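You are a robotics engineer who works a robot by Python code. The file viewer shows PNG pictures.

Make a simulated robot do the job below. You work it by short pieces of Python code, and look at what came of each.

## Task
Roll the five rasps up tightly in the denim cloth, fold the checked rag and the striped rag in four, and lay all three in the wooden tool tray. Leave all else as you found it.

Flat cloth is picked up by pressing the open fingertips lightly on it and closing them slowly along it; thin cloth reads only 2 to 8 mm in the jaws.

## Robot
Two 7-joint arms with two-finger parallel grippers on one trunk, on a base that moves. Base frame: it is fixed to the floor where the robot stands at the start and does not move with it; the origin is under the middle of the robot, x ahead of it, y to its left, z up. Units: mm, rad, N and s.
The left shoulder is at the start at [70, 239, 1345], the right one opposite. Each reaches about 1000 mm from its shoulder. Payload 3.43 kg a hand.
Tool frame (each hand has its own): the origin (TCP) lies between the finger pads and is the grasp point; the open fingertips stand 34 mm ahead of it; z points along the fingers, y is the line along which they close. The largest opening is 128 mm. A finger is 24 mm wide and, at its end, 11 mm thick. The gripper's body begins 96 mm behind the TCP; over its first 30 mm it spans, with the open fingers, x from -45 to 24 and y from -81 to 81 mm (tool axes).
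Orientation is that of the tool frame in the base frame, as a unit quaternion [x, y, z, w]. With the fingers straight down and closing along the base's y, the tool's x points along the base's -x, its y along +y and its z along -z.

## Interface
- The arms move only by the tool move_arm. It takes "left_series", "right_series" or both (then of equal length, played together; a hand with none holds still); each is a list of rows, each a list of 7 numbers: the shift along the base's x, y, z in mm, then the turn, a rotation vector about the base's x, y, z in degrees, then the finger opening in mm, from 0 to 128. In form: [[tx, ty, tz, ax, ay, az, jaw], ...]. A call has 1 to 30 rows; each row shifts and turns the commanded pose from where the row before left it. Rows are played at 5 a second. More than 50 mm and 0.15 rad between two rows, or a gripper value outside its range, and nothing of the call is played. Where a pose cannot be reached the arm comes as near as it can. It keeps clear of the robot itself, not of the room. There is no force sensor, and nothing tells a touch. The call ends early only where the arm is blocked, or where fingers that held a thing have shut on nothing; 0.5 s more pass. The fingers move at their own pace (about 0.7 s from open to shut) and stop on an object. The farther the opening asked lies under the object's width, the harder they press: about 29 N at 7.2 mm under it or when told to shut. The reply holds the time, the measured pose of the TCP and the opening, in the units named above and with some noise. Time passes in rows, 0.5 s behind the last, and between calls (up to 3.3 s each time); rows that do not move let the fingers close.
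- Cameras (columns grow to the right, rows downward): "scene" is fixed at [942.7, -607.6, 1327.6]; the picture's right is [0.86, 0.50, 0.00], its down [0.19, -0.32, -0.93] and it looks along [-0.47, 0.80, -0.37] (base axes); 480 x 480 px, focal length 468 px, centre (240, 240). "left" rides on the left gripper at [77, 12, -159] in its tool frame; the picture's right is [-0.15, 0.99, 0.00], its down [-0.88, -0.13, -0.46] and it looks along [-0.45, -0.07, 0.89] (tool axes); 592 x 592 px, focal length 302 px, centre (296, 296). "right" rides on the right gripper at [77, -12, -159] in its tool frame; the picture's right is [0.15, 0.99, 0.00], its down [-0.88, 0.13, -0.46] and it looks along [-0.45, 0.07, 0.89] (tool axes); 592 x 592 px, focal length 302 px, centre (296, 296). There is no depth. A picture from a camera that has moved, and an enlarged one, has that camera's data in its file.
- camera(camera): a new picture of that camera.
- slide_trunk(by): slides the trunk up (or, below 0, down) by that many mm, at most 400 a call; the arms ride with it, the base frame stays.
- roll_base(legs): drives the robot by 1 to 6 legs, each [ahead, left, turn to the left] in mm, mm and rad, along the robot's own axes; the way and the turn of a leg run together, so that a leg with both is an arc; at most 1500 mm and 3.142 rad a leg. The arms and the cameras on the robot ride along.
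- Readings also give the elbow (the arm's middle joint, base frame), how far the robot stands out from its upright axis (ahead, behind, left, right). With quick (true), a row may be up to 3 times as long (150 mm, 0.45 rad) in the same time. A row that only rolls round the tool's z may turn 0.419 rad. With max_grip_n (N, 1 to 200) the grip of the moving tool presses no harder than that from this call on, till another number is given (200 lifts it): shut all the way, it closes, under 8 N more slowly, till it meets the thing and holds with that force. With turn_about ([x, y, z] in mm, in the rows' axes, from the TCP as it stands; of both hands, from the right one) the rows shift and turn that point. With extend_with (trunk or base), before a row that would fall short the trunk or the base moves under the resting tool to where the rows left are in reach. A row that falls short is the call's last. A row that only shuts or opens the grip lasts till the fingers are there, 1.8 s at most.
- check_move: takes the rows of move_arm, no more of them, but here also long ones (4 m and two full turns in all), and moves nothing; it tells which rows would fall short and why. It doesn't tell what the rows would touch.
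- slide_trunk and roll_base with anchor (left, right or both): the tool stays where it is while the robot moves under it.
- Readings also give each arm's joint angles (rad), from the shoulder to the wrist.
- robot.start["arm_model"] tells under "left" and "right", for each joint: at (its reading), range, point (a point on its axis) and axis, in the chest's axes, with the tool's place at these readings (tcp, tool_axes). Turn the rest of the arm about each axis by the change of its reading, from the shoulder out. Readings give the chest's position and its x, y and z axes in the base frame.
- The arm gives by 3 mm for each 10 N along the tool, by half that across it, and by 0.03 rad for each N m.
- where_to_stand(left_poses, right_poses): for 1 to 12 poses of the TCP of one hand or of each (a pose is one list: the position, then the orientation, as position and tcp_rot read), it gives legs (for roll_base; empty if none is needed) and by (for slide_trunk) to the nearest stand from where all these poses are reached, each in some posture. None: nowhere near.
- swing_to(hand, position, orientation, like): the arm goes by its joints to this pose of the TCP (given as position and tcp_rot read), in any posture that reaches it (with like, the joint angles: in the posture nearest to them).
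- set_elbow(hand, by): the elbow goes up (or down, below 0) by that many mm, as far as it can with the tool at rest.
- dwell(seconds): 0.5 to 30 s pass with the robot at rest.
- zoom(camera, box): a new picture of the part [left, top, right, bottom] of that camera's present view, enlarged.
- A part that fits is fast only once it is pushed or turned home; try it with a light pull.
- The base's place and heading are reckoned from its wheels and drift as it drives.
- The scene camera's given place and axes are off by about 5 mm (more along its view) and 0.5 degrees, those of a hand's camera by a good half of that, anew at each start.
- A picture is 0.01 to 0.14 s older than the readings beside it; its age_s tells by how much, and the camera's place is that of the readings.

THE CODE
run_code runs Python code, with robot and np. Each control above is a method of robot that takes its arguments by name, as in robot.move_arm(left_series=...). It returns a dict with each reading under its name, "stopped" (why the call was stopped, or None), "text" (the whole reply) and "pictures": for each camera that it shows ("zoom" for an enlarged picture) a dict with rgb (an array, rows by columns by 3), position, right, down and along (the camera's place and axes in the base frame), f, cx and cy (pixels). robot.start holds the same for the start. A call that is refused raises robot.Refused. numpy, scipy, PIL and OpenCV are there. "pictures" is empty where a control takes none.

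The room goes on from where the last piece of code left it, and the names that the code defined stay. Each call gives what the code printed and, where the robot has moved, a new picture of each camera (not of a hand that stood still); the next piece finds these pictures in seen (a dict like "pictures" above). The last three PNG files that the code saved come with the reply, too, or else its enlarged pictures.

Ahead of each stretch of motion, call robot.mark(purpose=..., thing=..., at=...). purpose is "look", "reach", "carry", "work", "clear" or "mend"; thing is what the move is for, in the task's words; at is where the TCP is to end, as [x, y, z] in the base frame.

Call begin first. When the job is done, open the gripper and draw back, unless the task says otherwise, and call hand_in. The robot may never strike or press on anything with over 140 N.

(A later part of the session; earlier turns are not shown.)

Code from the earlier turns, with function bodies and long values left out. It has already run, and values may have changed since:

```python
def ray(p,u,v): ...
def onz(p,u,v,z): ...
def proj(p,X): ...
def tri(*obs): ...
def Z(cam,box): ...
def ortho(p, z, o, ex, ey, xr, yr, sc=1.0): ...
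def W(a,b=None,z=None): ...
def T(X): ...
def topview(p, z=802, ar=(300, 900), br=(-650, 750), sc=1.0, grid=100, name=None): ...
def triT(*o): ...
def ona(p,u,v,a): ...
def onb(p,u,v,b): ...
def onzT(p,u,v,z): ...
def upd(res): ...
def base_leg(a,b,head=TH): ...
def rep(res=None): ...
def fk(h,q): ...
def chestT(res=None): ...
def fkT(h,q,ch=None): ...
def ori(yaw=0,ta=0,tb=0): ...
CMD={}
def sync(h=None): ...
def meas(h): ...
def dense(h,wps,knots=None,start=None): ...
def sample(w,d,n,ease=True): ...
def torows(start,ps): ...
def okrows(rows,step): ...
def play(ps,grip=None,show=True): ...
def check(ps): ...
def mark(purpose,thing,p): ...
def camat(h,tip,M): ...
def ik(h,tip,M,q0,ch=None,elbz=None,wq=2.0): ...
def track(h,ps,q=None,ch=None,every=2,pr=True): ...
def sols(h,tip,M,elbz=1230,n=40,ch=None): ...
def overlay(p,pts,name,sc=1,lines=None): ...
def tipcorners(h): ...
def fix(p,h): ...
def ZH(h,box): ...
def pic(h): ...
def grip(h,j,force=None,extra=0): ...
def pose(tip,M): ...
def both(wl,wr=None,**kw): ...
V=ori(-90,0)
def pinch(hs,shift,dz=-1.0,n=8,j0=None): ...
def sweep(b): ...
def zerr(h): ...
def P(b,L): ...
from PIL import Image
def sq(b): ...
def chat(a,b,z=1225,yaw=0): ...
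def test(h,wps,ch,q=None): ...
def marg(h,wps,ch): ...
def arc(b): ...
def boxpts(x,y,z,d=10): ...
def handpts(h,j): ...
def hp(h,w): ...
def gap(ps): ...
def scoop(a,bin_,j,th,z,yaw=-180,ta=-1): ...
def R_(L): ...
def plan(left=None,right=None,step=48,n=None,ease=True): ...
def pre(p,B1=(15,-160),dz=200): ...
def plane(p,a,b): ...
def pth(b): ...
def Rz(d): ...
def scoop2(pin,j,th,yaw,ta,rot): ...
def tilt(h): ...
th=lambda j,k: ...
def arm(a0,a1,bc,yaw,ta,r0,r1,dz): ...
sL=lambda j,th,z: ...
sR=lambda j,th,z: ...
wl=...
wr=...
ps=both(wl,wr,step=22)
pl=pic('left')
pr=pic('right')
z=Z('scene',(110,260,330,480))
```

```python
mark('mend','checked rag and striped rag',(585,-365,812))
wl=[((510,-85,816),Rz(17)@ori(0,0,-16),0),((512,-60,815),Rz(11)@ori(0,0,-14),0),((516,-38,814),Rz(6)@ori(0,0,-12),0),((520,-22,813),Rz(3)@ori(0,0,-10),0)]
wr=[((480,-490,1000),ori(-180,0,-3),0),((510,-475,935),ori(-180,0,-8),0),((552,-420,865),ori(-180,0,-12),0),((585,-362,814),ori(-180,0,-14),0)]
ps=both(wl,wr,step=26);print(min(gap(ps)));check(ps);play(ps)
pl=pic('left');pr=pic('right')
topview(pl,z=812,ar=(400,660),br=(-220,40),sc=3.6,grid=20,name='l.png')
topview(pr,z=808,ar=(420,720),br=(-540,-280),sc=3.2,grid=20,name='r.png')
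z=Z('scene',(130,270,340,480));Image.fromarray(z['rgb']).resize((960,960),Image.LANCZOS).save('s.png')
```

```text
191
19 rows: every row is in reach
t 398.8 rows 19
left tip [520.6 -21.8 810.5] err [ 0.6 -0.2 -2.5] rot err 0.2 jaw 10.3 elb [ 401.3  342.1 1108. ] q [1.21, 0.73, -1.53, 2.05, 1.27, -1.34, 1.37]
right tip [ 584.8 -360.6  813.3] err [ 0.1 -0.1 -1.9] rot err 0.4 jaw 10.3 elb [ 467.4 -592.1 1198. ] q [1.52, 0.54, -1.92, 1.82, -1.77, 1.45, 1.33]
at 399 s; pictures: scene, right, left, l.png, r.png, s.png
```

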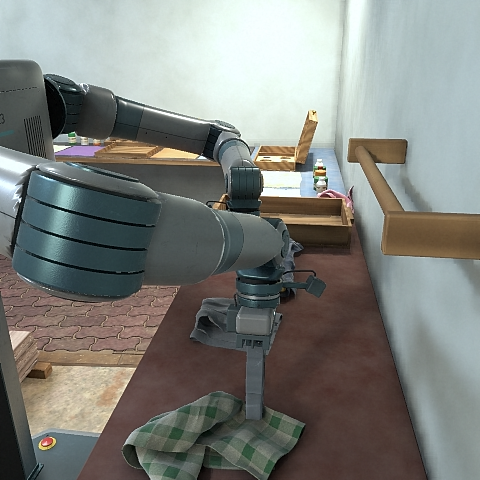

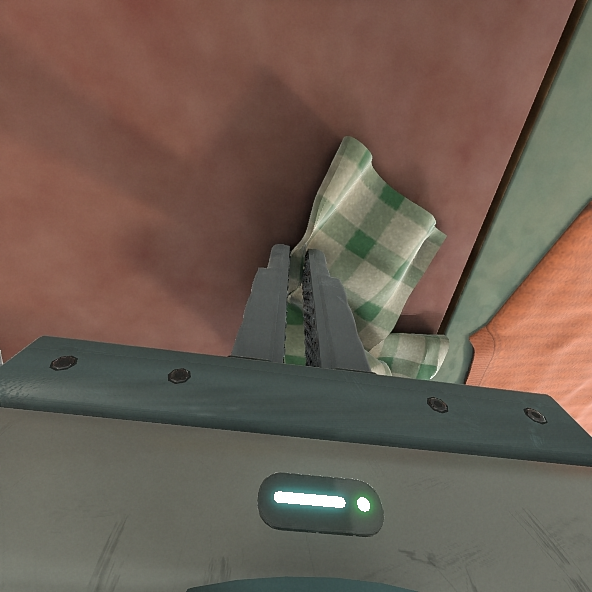

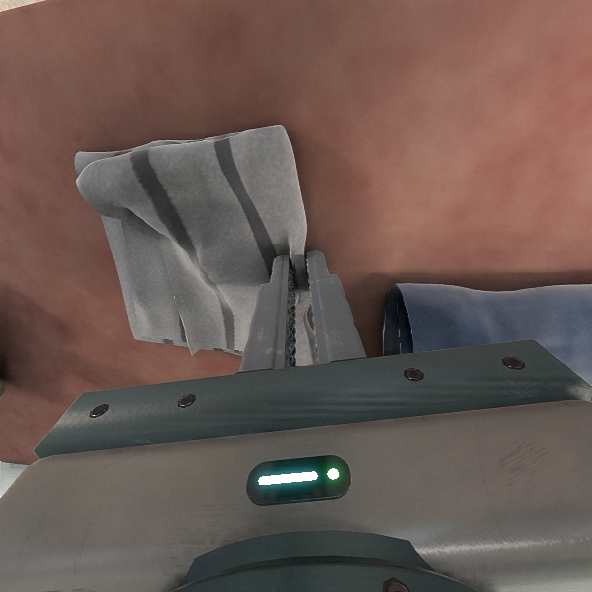

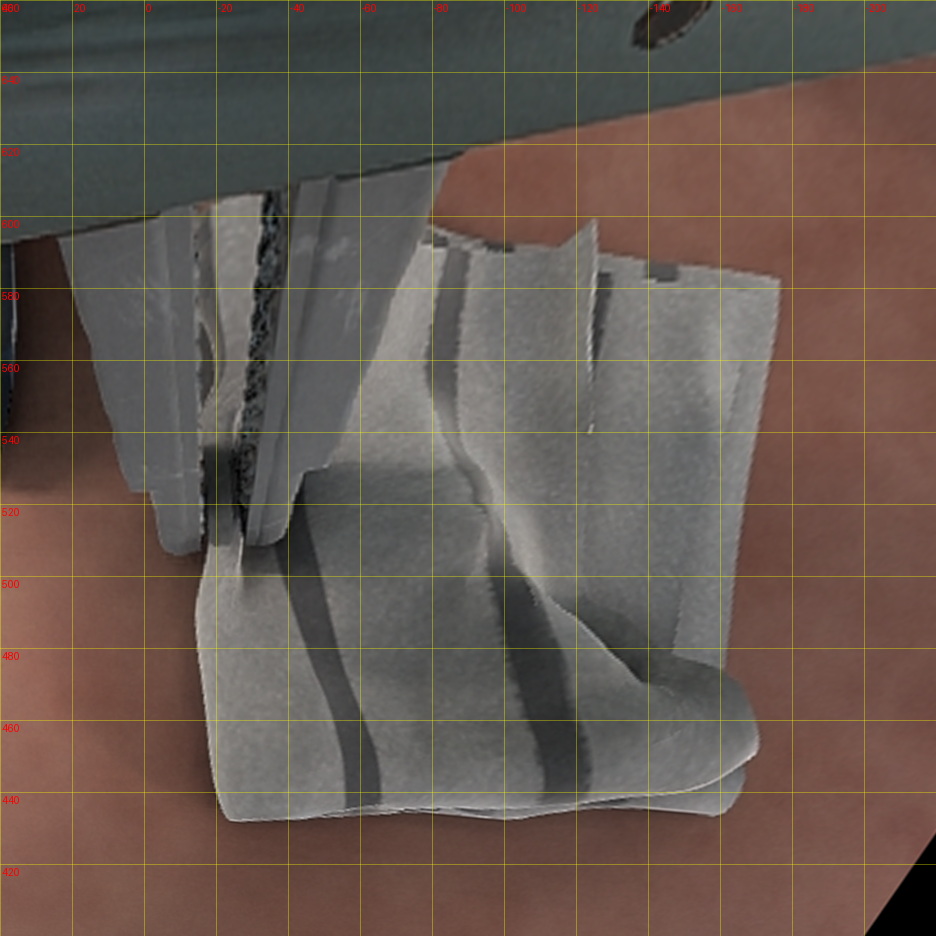

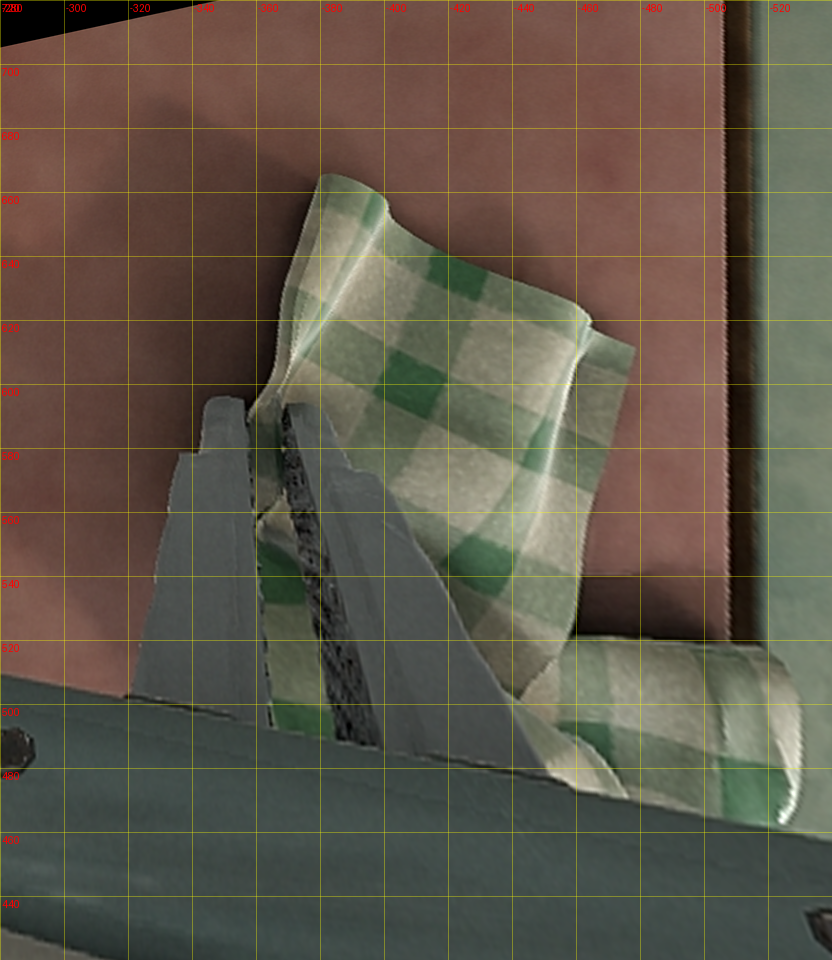

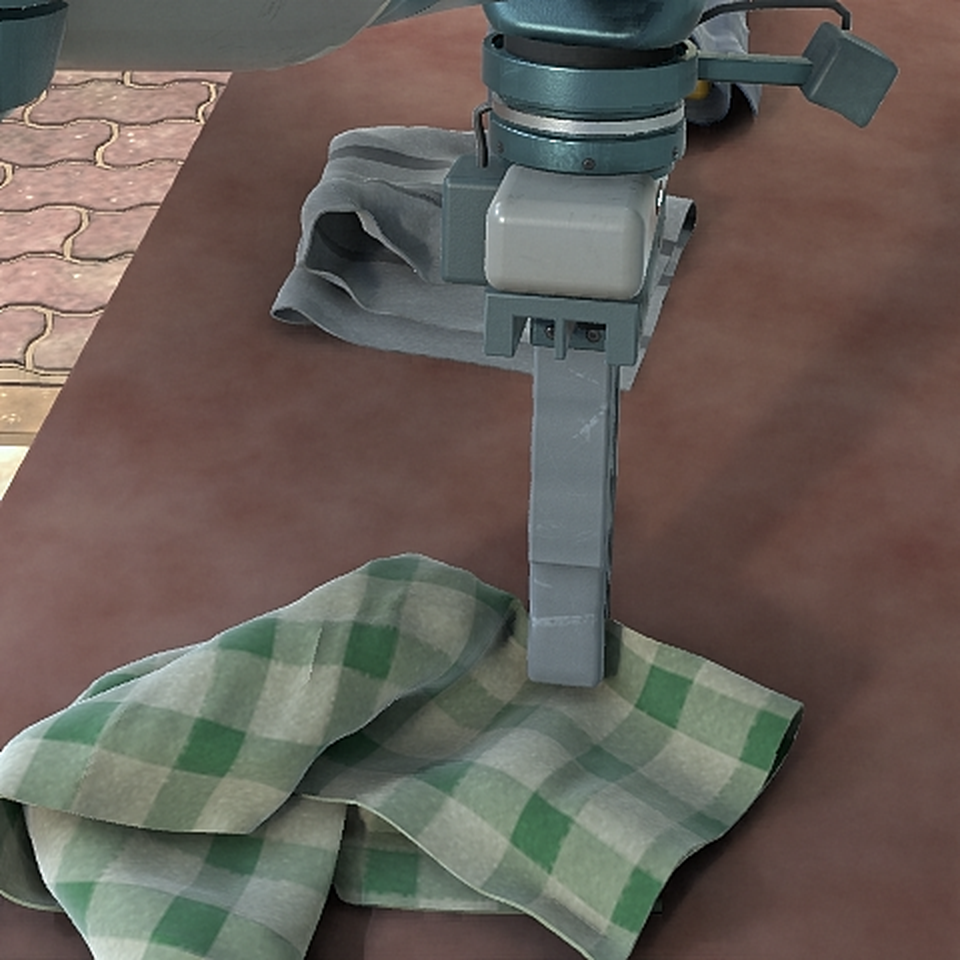

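```python
wl=[((520,-10,812),Rz(3)@ori(0,0,-10),32),((520,-2,816),Rz(3)@ori(0,0,-6),36),((520,0,850),ori(0,0,0),36),((530,-10,885),ori(-20,0,0),36)]
wr=[((584,-335,814),ori(-180,0,-14),0),((580,-305,814),ori(-178,0,-14),0),((576,-280,813),ori(-176,0,-14),0),((573,-262,812),ori(-175,0,-12),0)]
ps=both(wl,wr,step=22);print(min(gap(ps)));play(ps)
p,M,j=CMD['right']
ps=both(None,[((573,-250,812),ori(-175,0,-12),32),((573,-243,818),ori(-175,0,-6),34),((560,-300,885),ori(-160,0,0),34),((550,-430,905),ori(-120,0,0),34)],step=30);print(min(gap(ps)));play(ps)
pl=pic('left');pr=pic('right')
topview(pr,z=806,ar=(360,720),br=(-520,-200),sc=2.8,grid=20,name='r.png')
z=Z('scene',(120,270,330,480));Image.fromarray(z['rgb']).resize((960,960),Image.LANCZOS).save('s.png')
```

```text
77
t 402.2 rows 12
left tip [531.1  -9.4 882.7] err [ 1.1  0.2 -2.3] rot err 0.2 jaw 34.2 elb [ 434.9  316.2 1165.1] q [1.4, 0.66, -1.55, 2.05, 1.4, -1.56, 1.04]
right tip [ 572.9 -260.6  811.3] err [ 0.2 -0.1 -1.9] rot err 0.3 jaw 10.3 elb [ 495.3 -517.1 1184. ] q [1.49, 0.35, -1.87, 1.76, -1.74, 1.47, 1.36]
68
t 406.8 rows 18
right tip [ 549.7 -430.1  903.9] err [-0.  -1.6 -2.3] rot err 0.3 jaw 32.3 elb [ 373.7 -715.6 1239. ] q [1.66, 0.91, -1.82, 2.04, -1.61, 1.38, 0.08]
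at 407 s; pictures: scene, right, left, r.png, s.png
```

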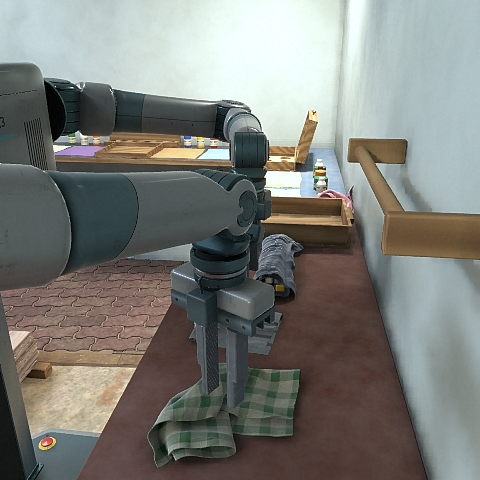

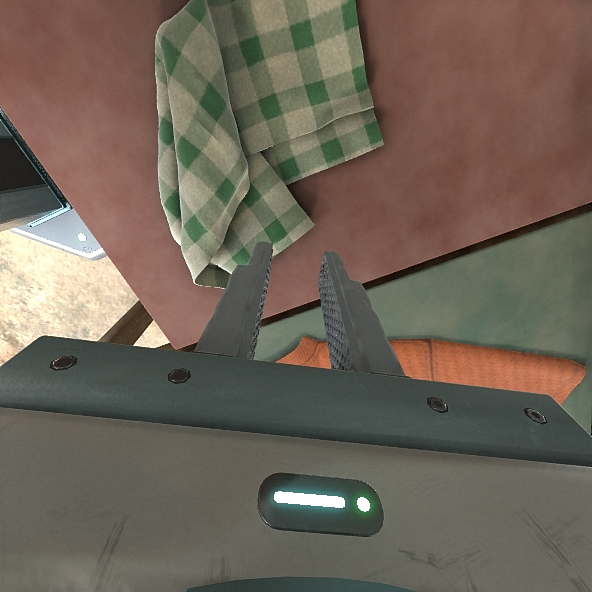

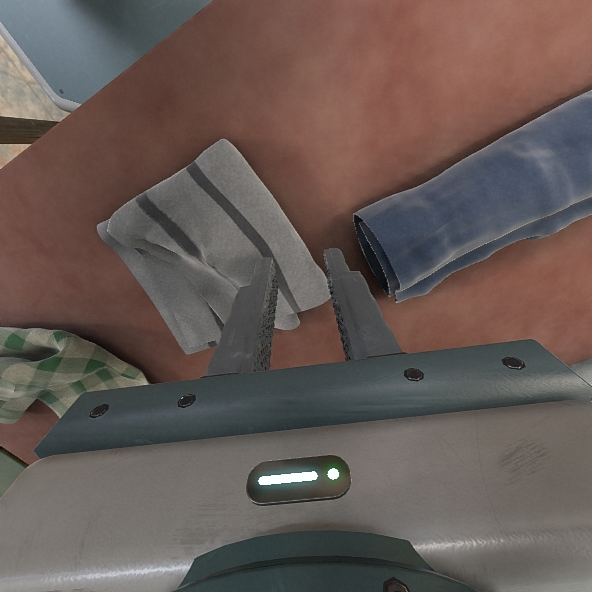

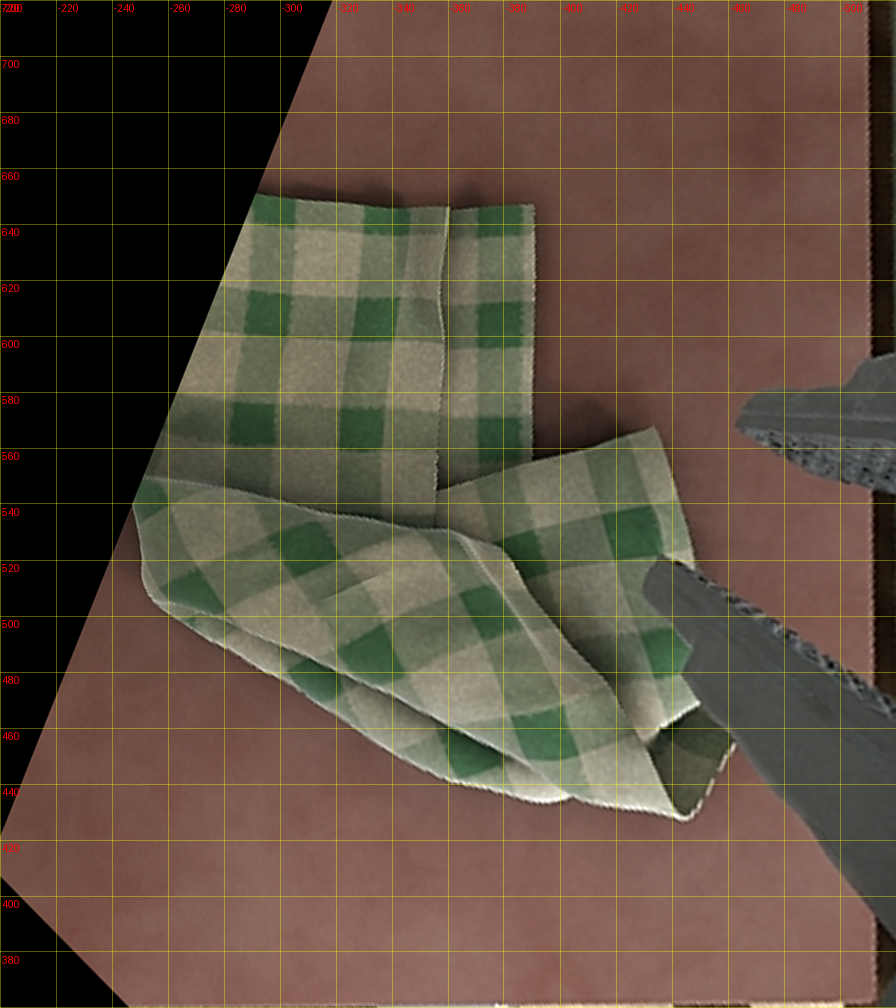

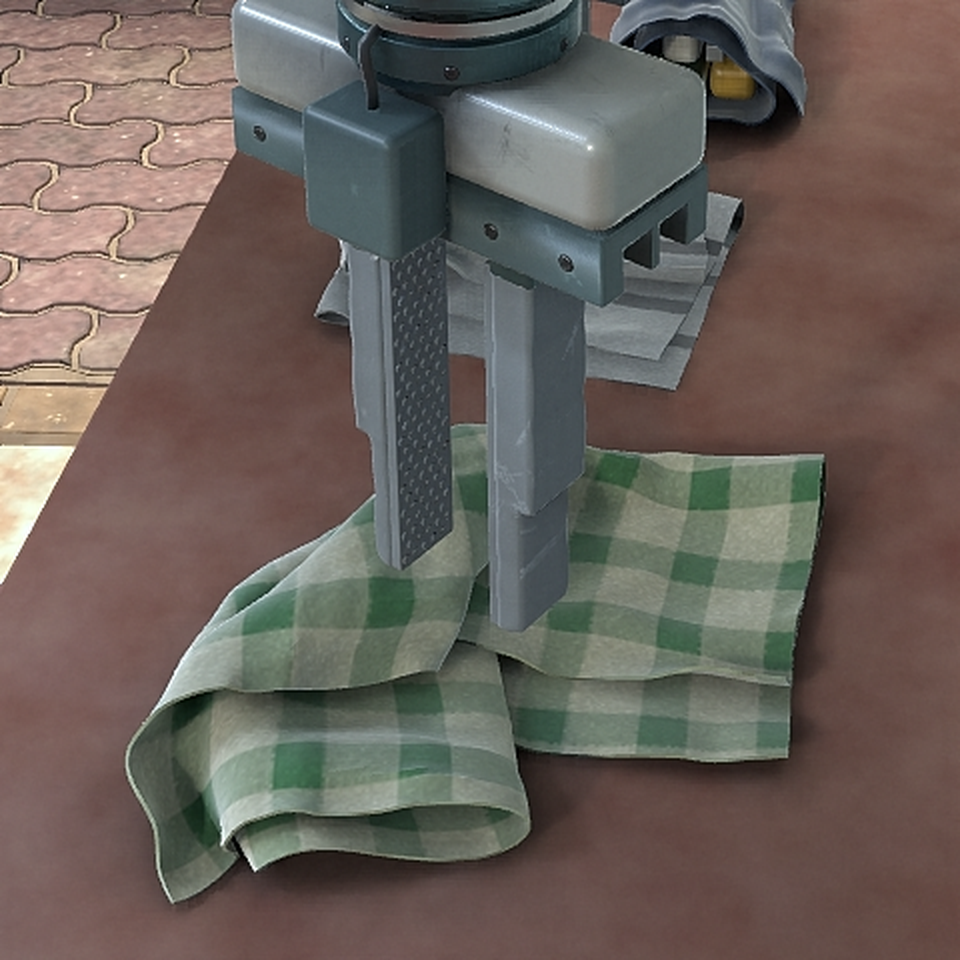

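```python
mark('mend','checked rag',(621,-335,803))
dL,dR=2.2,1.2
wl=[((560,-120,895),ori(-55),34),((612,-300,870),V,34),((621,-335,835),V,34),((621,-335,815),V,34)]
wr=[((548,-500,905),ori(-100),34),((548,-535,905),V,34),((548,-536,905),V,34),((548,-537,905),V,34)]
ps=both(wl,wr,step=42);print(gap(ps));check(ps)
play(ps)
pl=pic('left')
topview(pl,z=803,ar=(560,690),br=(-420,-240),sc=5,grid=10,name='l.png')
```

```text
[237, 236, 232, 226, 218, 207, 192, 172, 143, 113, 86, 62, 56, 57]
14 rows: every row is in reach
t 410.5 rows 14
left tip [ 621.  -335.5  812.5] err [-0.  -0.9 -2.5] rot err 0.2 jaw 34.2 elb [ 490.2  -22.1 1131. ] q [1.36, -0.17, -1.63, 1.1, 1.39, -1.44, -0.29]
right tip [ 547.5 -536.4  904. ] err [-0.2 -0.9 -2.2] rot err 0.1 jaw 32.3 elb [ 305.6 -767.4 1237. ] q [1.68, 1.11, -1.84, 1.98, -1.6, 1.4, -0.69]
at 411 s; pictures: scene, right, left, l.png
```

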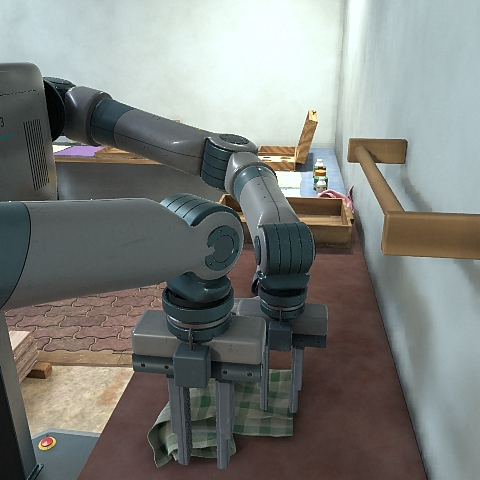

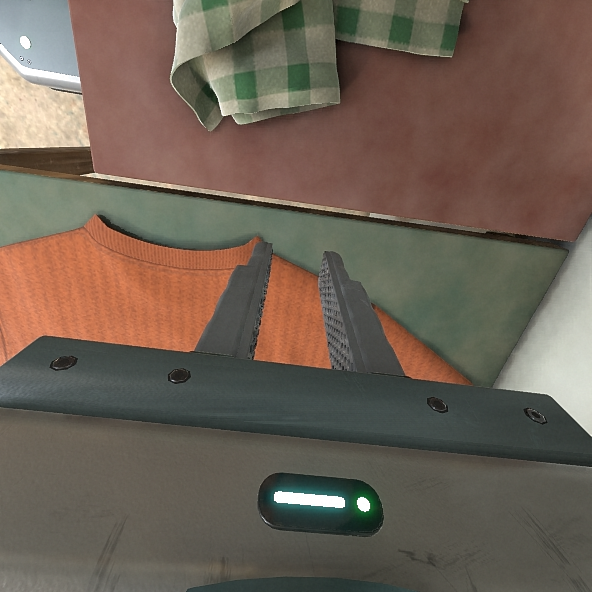

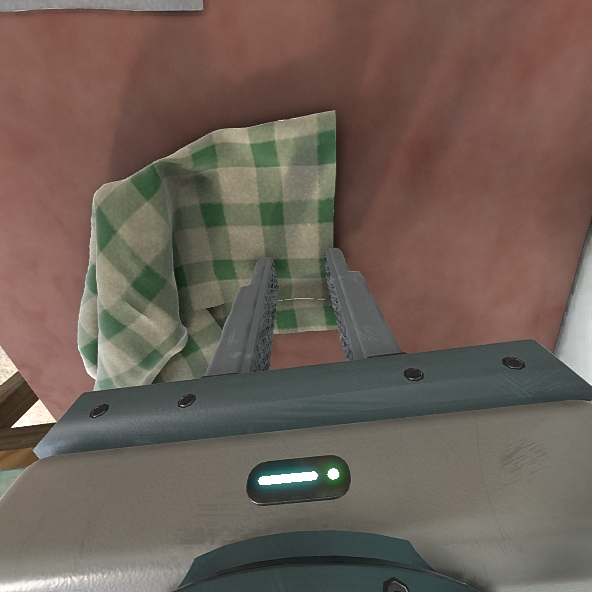

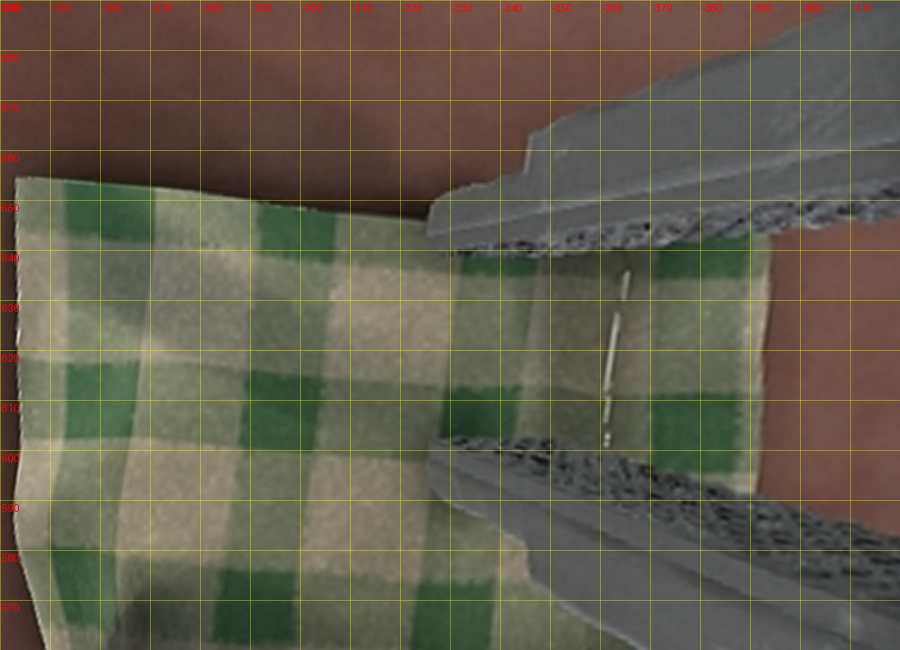

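```python
dL=2.5
play(both([((619.5,-337,808+dL),V,34),((619.5,-337,801+dL),V,34)],None,n=3))
pinch(['left'],{'left':(0,0,0)},dz=0,n=8)
a=ZH('left',(200,170,400,370));Image.fromarray(a['rgb']).save('l.png')
```

```text
t 411.4 rows 3
left tip [ 619.9 -337.1  802.9] err [ 0.4 -0.5 -0.6] rot err 0.2 jaw 34.2 elb [ 488.1  -24.4 1125. ] q [1.34, -0.17, -1.64, 1.09, 1.38, -1.44, -0.3]
t 418.9 rows 9
left tip [ 619.5 -337.2  803.3] err [-0.  -0.6 -0.2] rot err 0.3 jaw 8.4 elb [ 488.6  -25.8 1129. ] q [1.35, -0.18, -1.66, 1.08, 1.4, -1.42, -0.3]
at 419 s; pictures: scene, left, l.png
```

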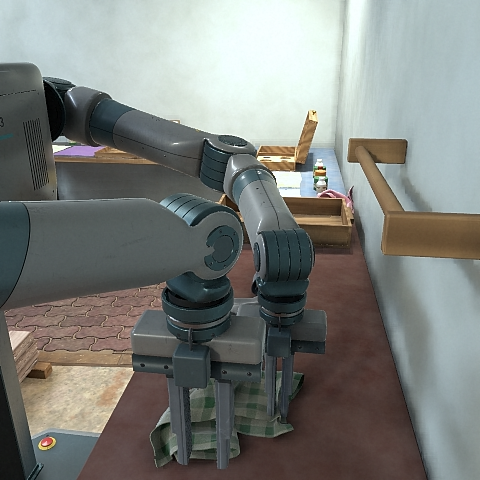

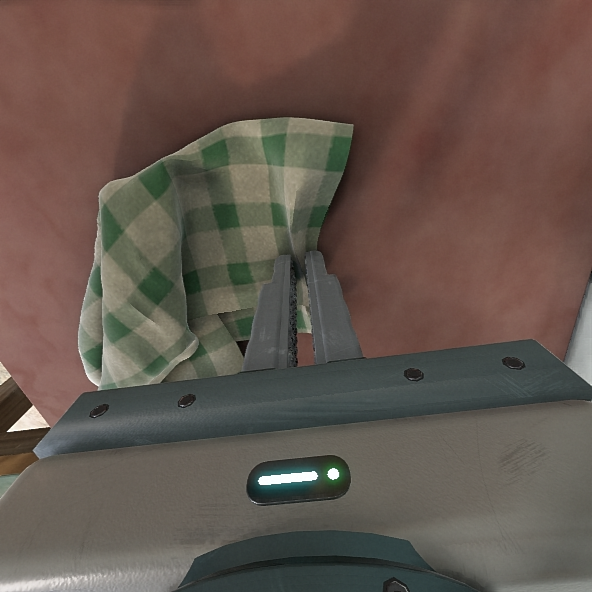

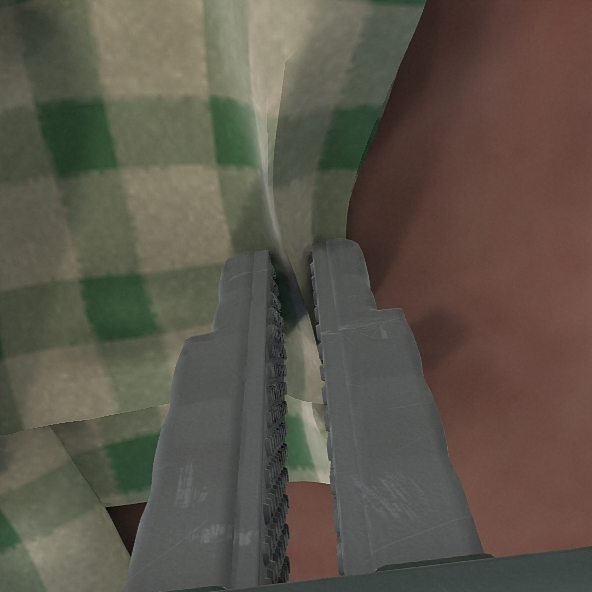

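```python
play(both([((619.5,-333,815+dL),V,0),((619.5,-322,832+dL),V,0)],None,n=4))
a=ZH('left',(200,170,400,370));Image.fromarray(a['rgb']).save('l.png')
b=ZH('right',(340,0,540,150));Image.fromarray(b['rgb']).resize((900,900),Image.LANCZOS).save('r.png')
z=Z('scene',(235,370,325,460));Image.fromarray(z['rgb']).resize((900,900),Image.LANCZOS).save('s.png')
```

```text
t 420.0 rows 4
left tip [ 620.4 -321.9  832.4] err [ 0.9 -0.3 -2.1] rot err 0.2 jaw 4.2 elb [ 496.2   -5.1 1144. ] q [1.39, -0.13, -1.63, 1.17, 1.42, -1.47, -0.27]
at 420 s; pictures: scene, left, l.png, r.png, s.png
```

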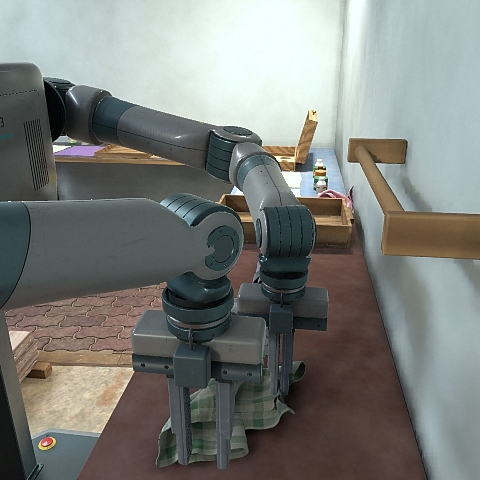

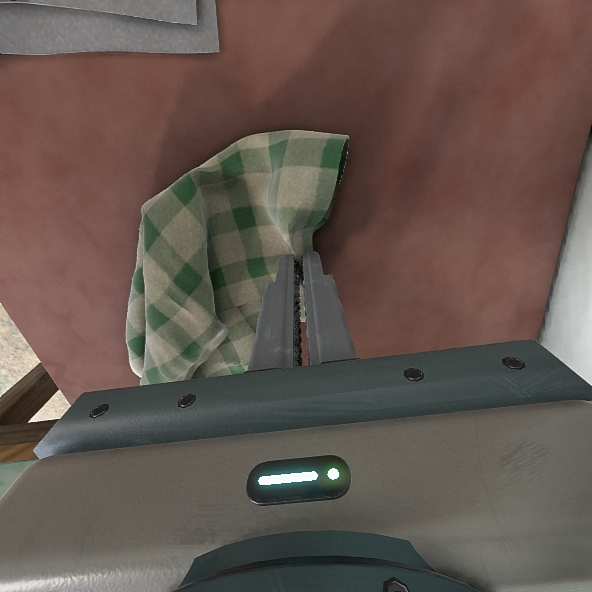

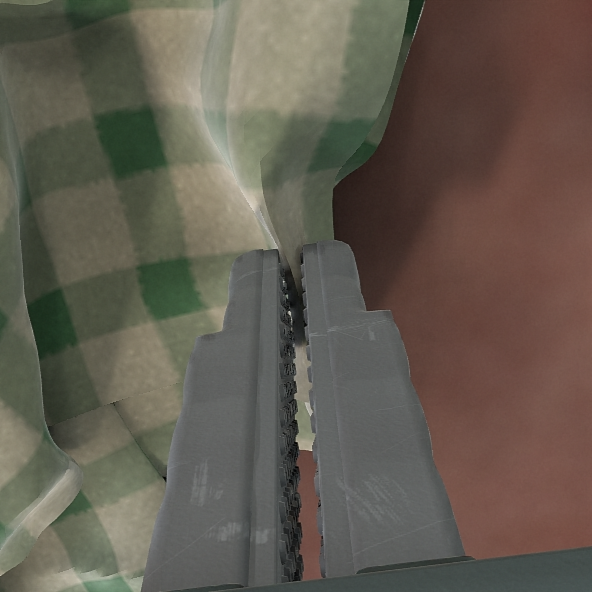

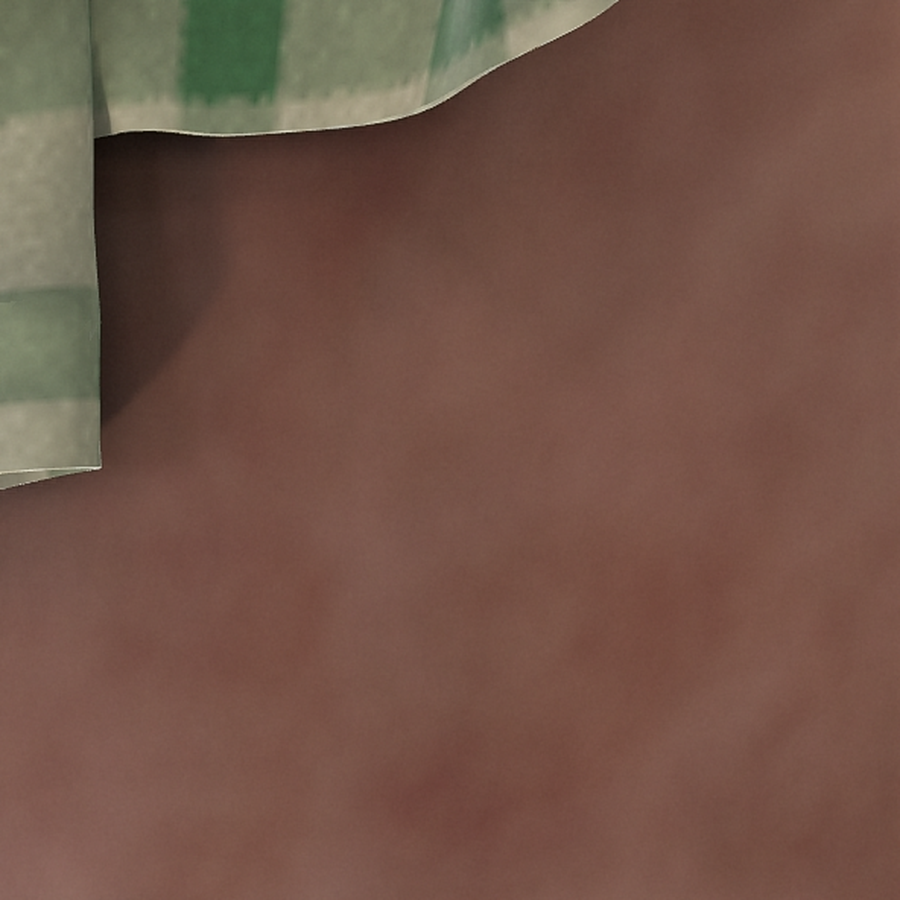

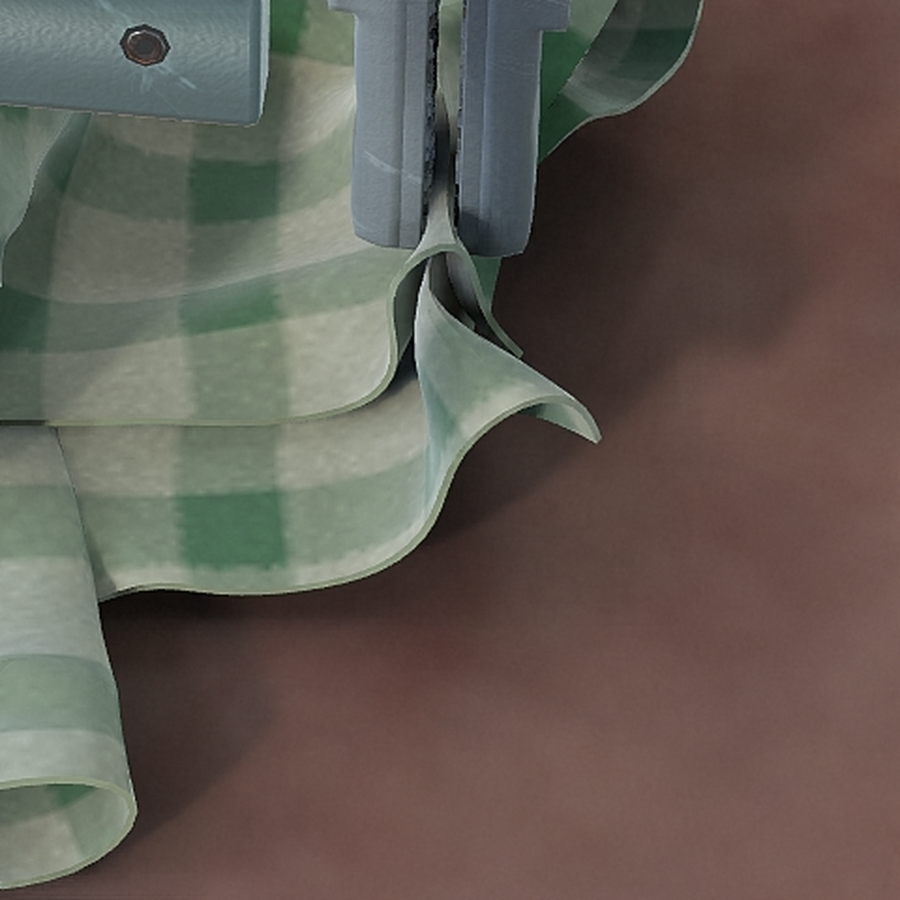

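```python
play(both([((619.5,-333,815+dL),V,0),((619.5,-337,805+dL),V,0)],None,n=3),show=False)
p=CMD['left'][0]
play({'left':[[p+[0,0,0],V,14.],[p+[0,0,-1],V,24.],[p+[0,0,-1],V,34.],[p+[0,0,3],V,38.],[p+[-4,0,14],V,34.]]})
pl=pic('left')
topview(pl,z=803,ar=(560,690),br=(-420,-240),sc=5,grid=10,name='l.png')
z=Z('scene',(235,370,325,460));Image.fromarray(z['rgb']).resize((900,900),Image.LANCZOS).save('s.png')
```

```text
t 423.2 rows 5
left tip [ 616.1 -336.8  819.5] err [ 0.6 -0.2 -2. ] rot err 0.3 jaw 34.2 elb [ 490.2  -22.1 1134.9] q [1.37, -0.17, -1.63, 1.12, 1.4, -1.46, -0.28]
at 423 s; pictures: scene, left, l.png, s.png
```

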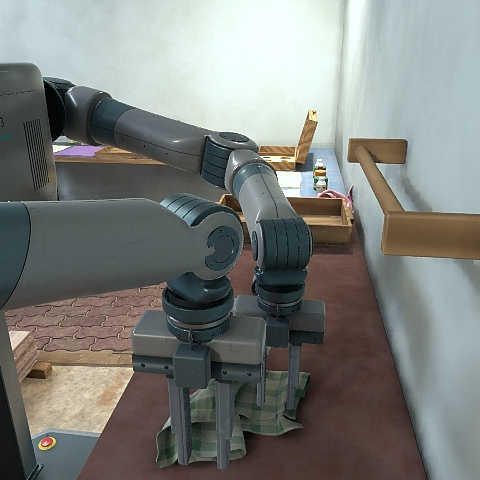

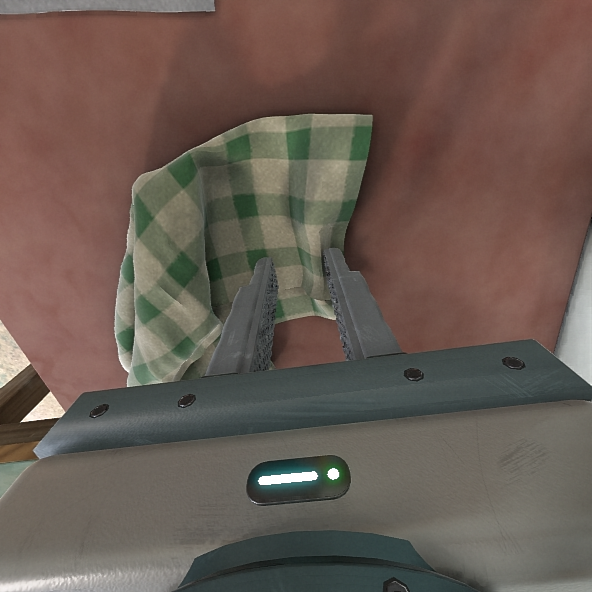

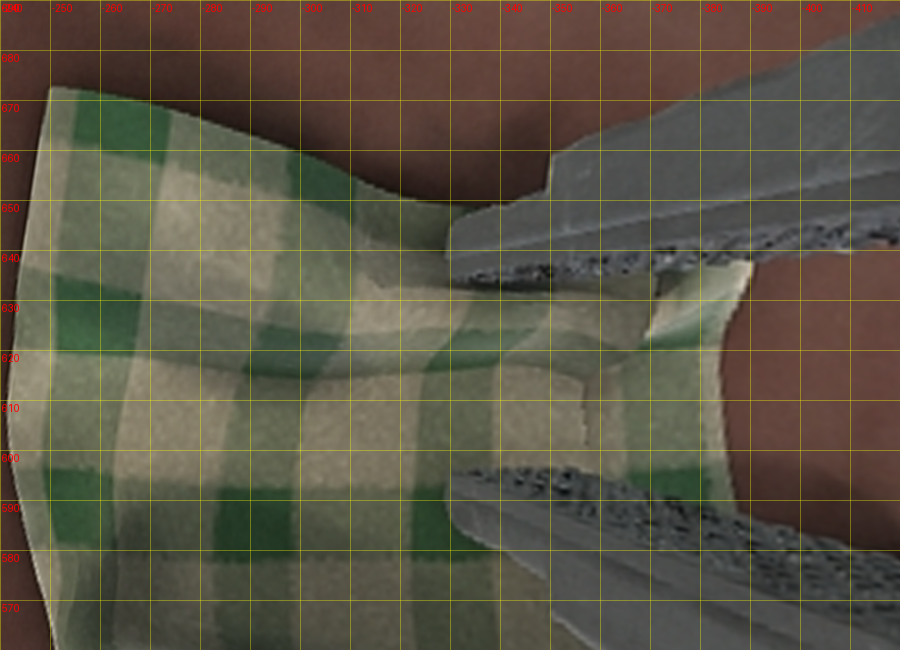

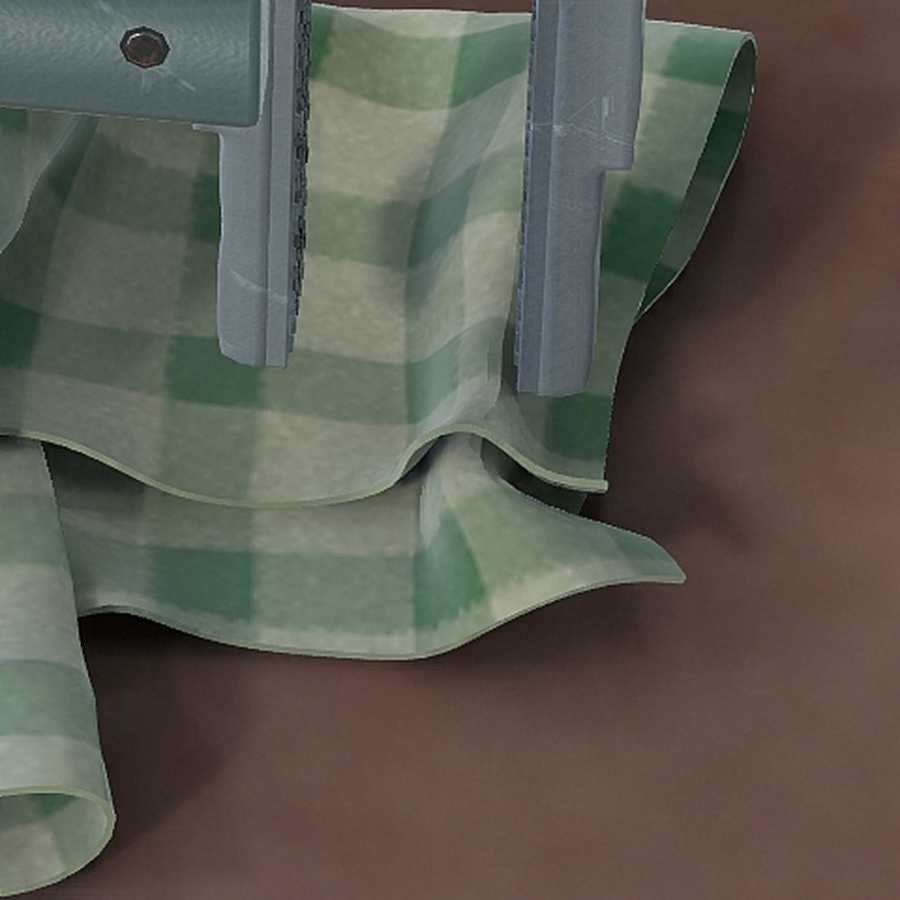

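```python
play(both([((594,-336,820+dL),V,32),((591,-336,809+dL),V,32),((591,-336,801.6+dL),V,32)],None,n=5))
pinch(['left'],{'left':(0,0,0)},dz=0,n=8)
play(both([((592,-330,818+dL),V,0),((594,-315,840+dL),V,0)],None,n=4))
a=ZH('left',(200,170,400,370));Image.fromarray(a['rgb']).save('l.png')
z=Z('scene',(225,360,325,460));Image.fromarray(z['rgb']).resize((900,900),Image.LANCZOS).save('s.png')
```

```text
t 424.7 rows 5
left tip [ 591.9 -336.4  805.8] err [ 0.9 -0.8  1.7] rot err 0.3 jaw 31.2 elb [ 491.4  -13.9 1128. ] q [1.35, -0.15, -1.66, 1.21, 1.39, -1.44, -0.2]
t 428.1 rows 9
left tip [ 592.5 -336.3  805.7] err [ 1.5 -0.7  1.6] rot err 0.4 jaw 0.0 elb [ 490.9  -12.6 1128. ] q [1.35, -0.14, -1.66, 1.21, 1.38, -1.44, -0.2]
t 429.3 rows 4
left tip [ 594.1 -314.8  840.1] err [ 0.1 -0.2 -2.4] rot err 0.3 jaw 0.0 elb [ 499.9   11.8 1146. ] q [1.4, -0.09, -1.62, 1.3, 1.41, -1.48, -0.18]
at 429 s; pictures: scene, left, l.png, s.png
```

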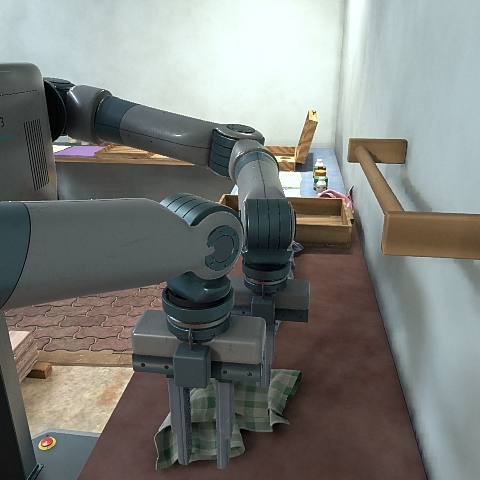

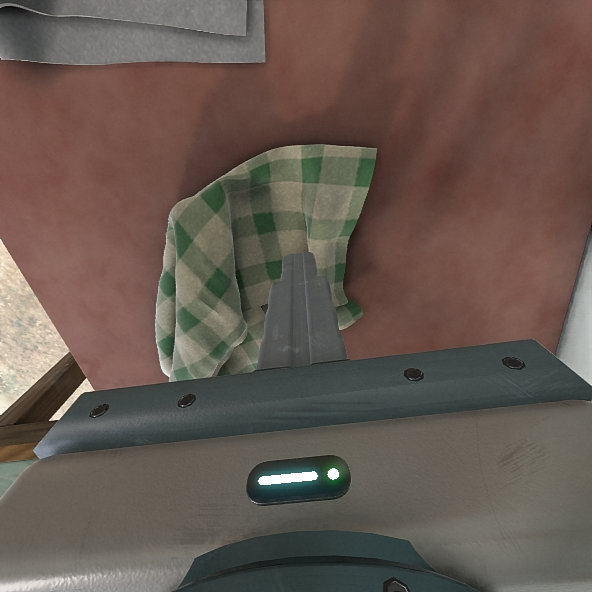

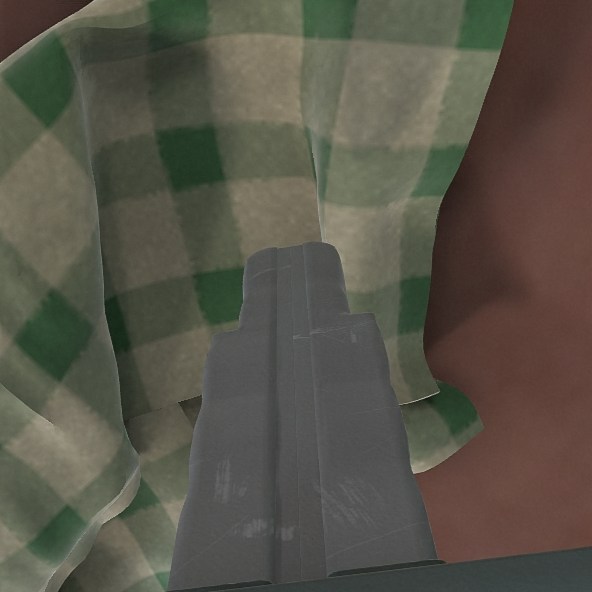

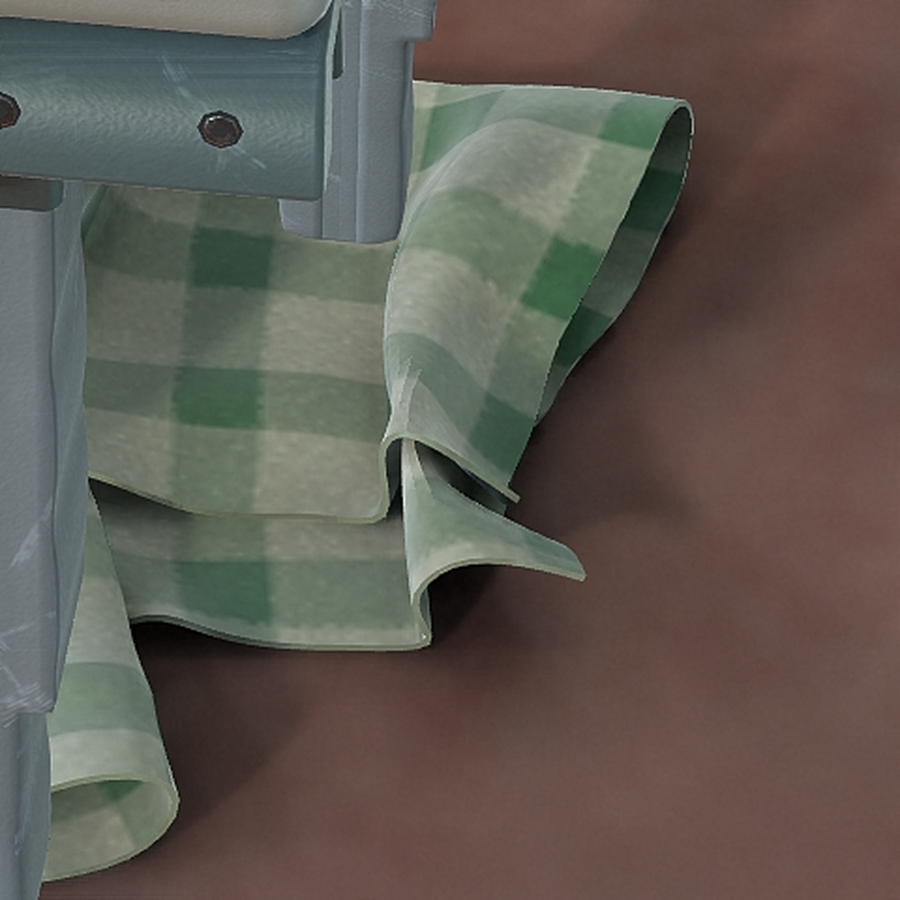

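```python
pl=pic('left');pr=pic('right')
topview(pl,z=804,ar=(500,700),br=(-460,-220),sc=4,grid=10,name='l.png')
topview(ZH('right',(150,0,520,150)),z=804,ar=(500,700),br=(-460,-220),sc=4,grid=10,name='r.png')
topview(z,z=804,ar=(500,700),br=(-460,-220),sc=4,grid=10,name='s.png')
```

```text
at 429 s; pictures: l.png, r.png, s.png
```

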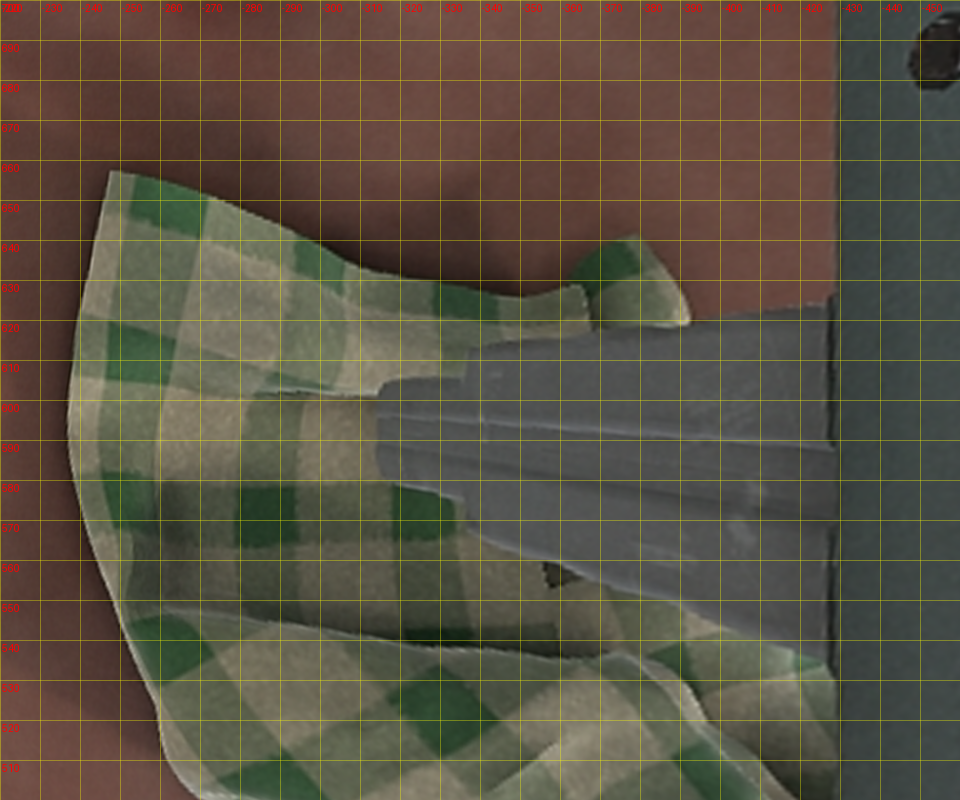

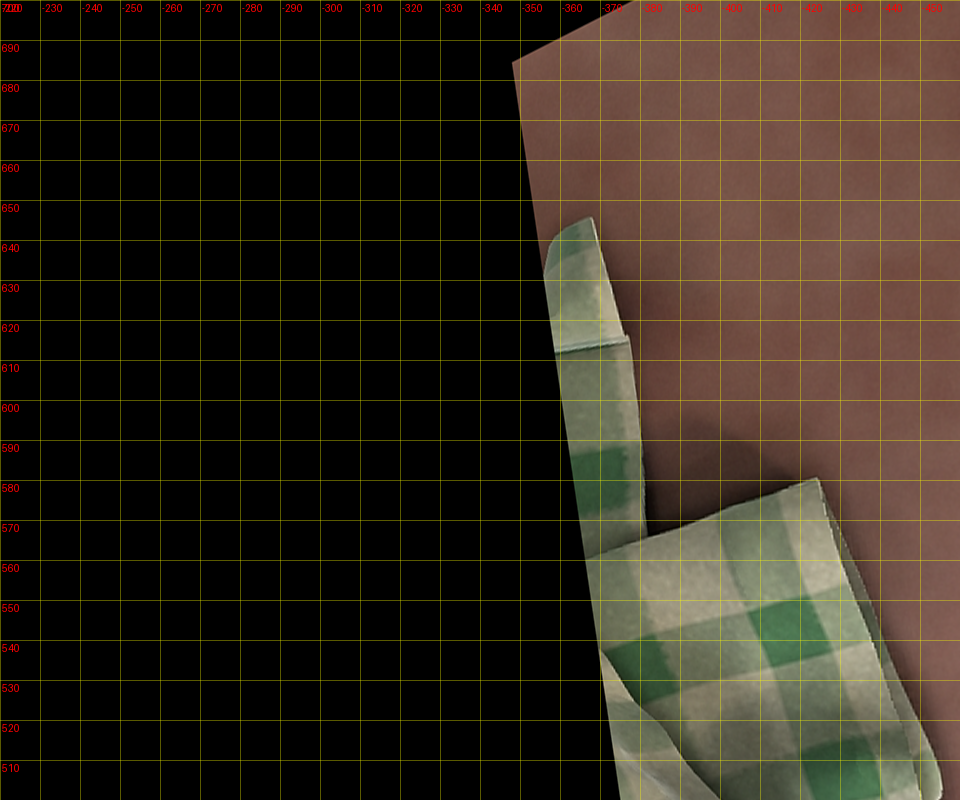

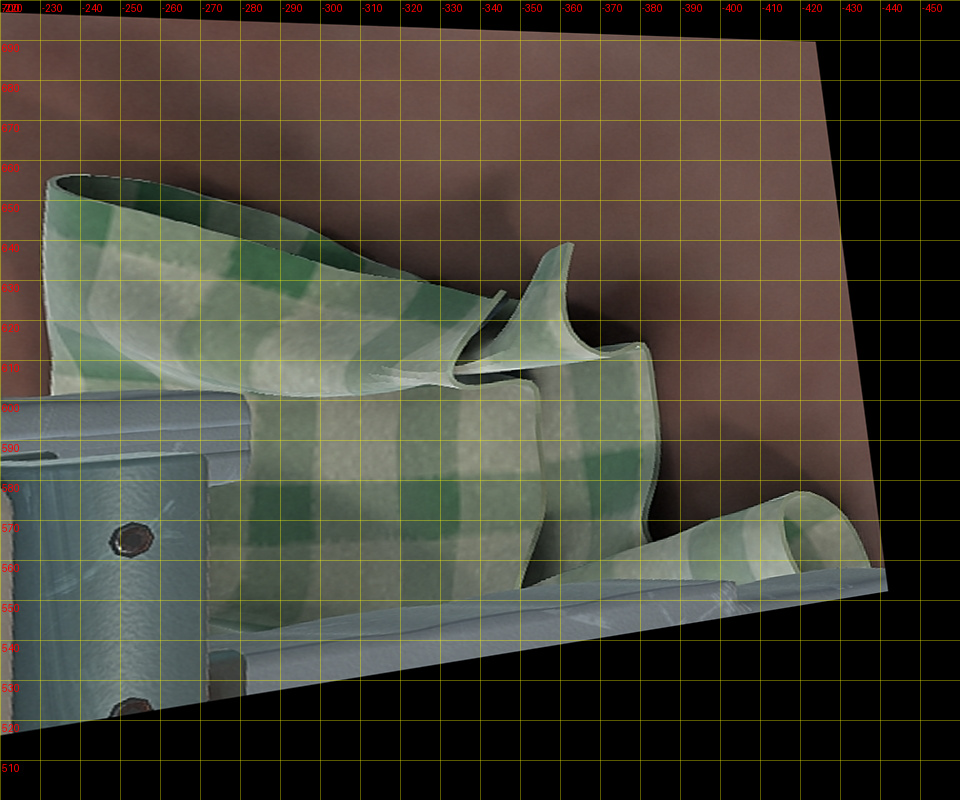

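```python
M0=ori(0)
ps=both([((586,-322,845+dL),ori(-40),30),((580,-328,832+dL),M0,34),((580,-329,810+dL),M0,34),((580,-329,800.8+dL),M0,34)],None,step=30);print(gap(ps))
play(ps);print('contact z',meas('left')[0][2])
```

```text
[64, 63, 62, 61, 59, 58, 56, 55, 53, 52, 51, 49, 48, 48]
t 433.1 rows 14
left tip [ 580.2 -328.9  802.4] err [ 0.2 -0.3 -0.9] rot err 0.2 jaw 31.5 elb [ 487.8   -1.6 1105. ] q [1.29, -0.12, -1.59, 1.27, 1.3, -1.5, 1.4]
contact z 802.4
at 433 s; pictures: scene, left
```

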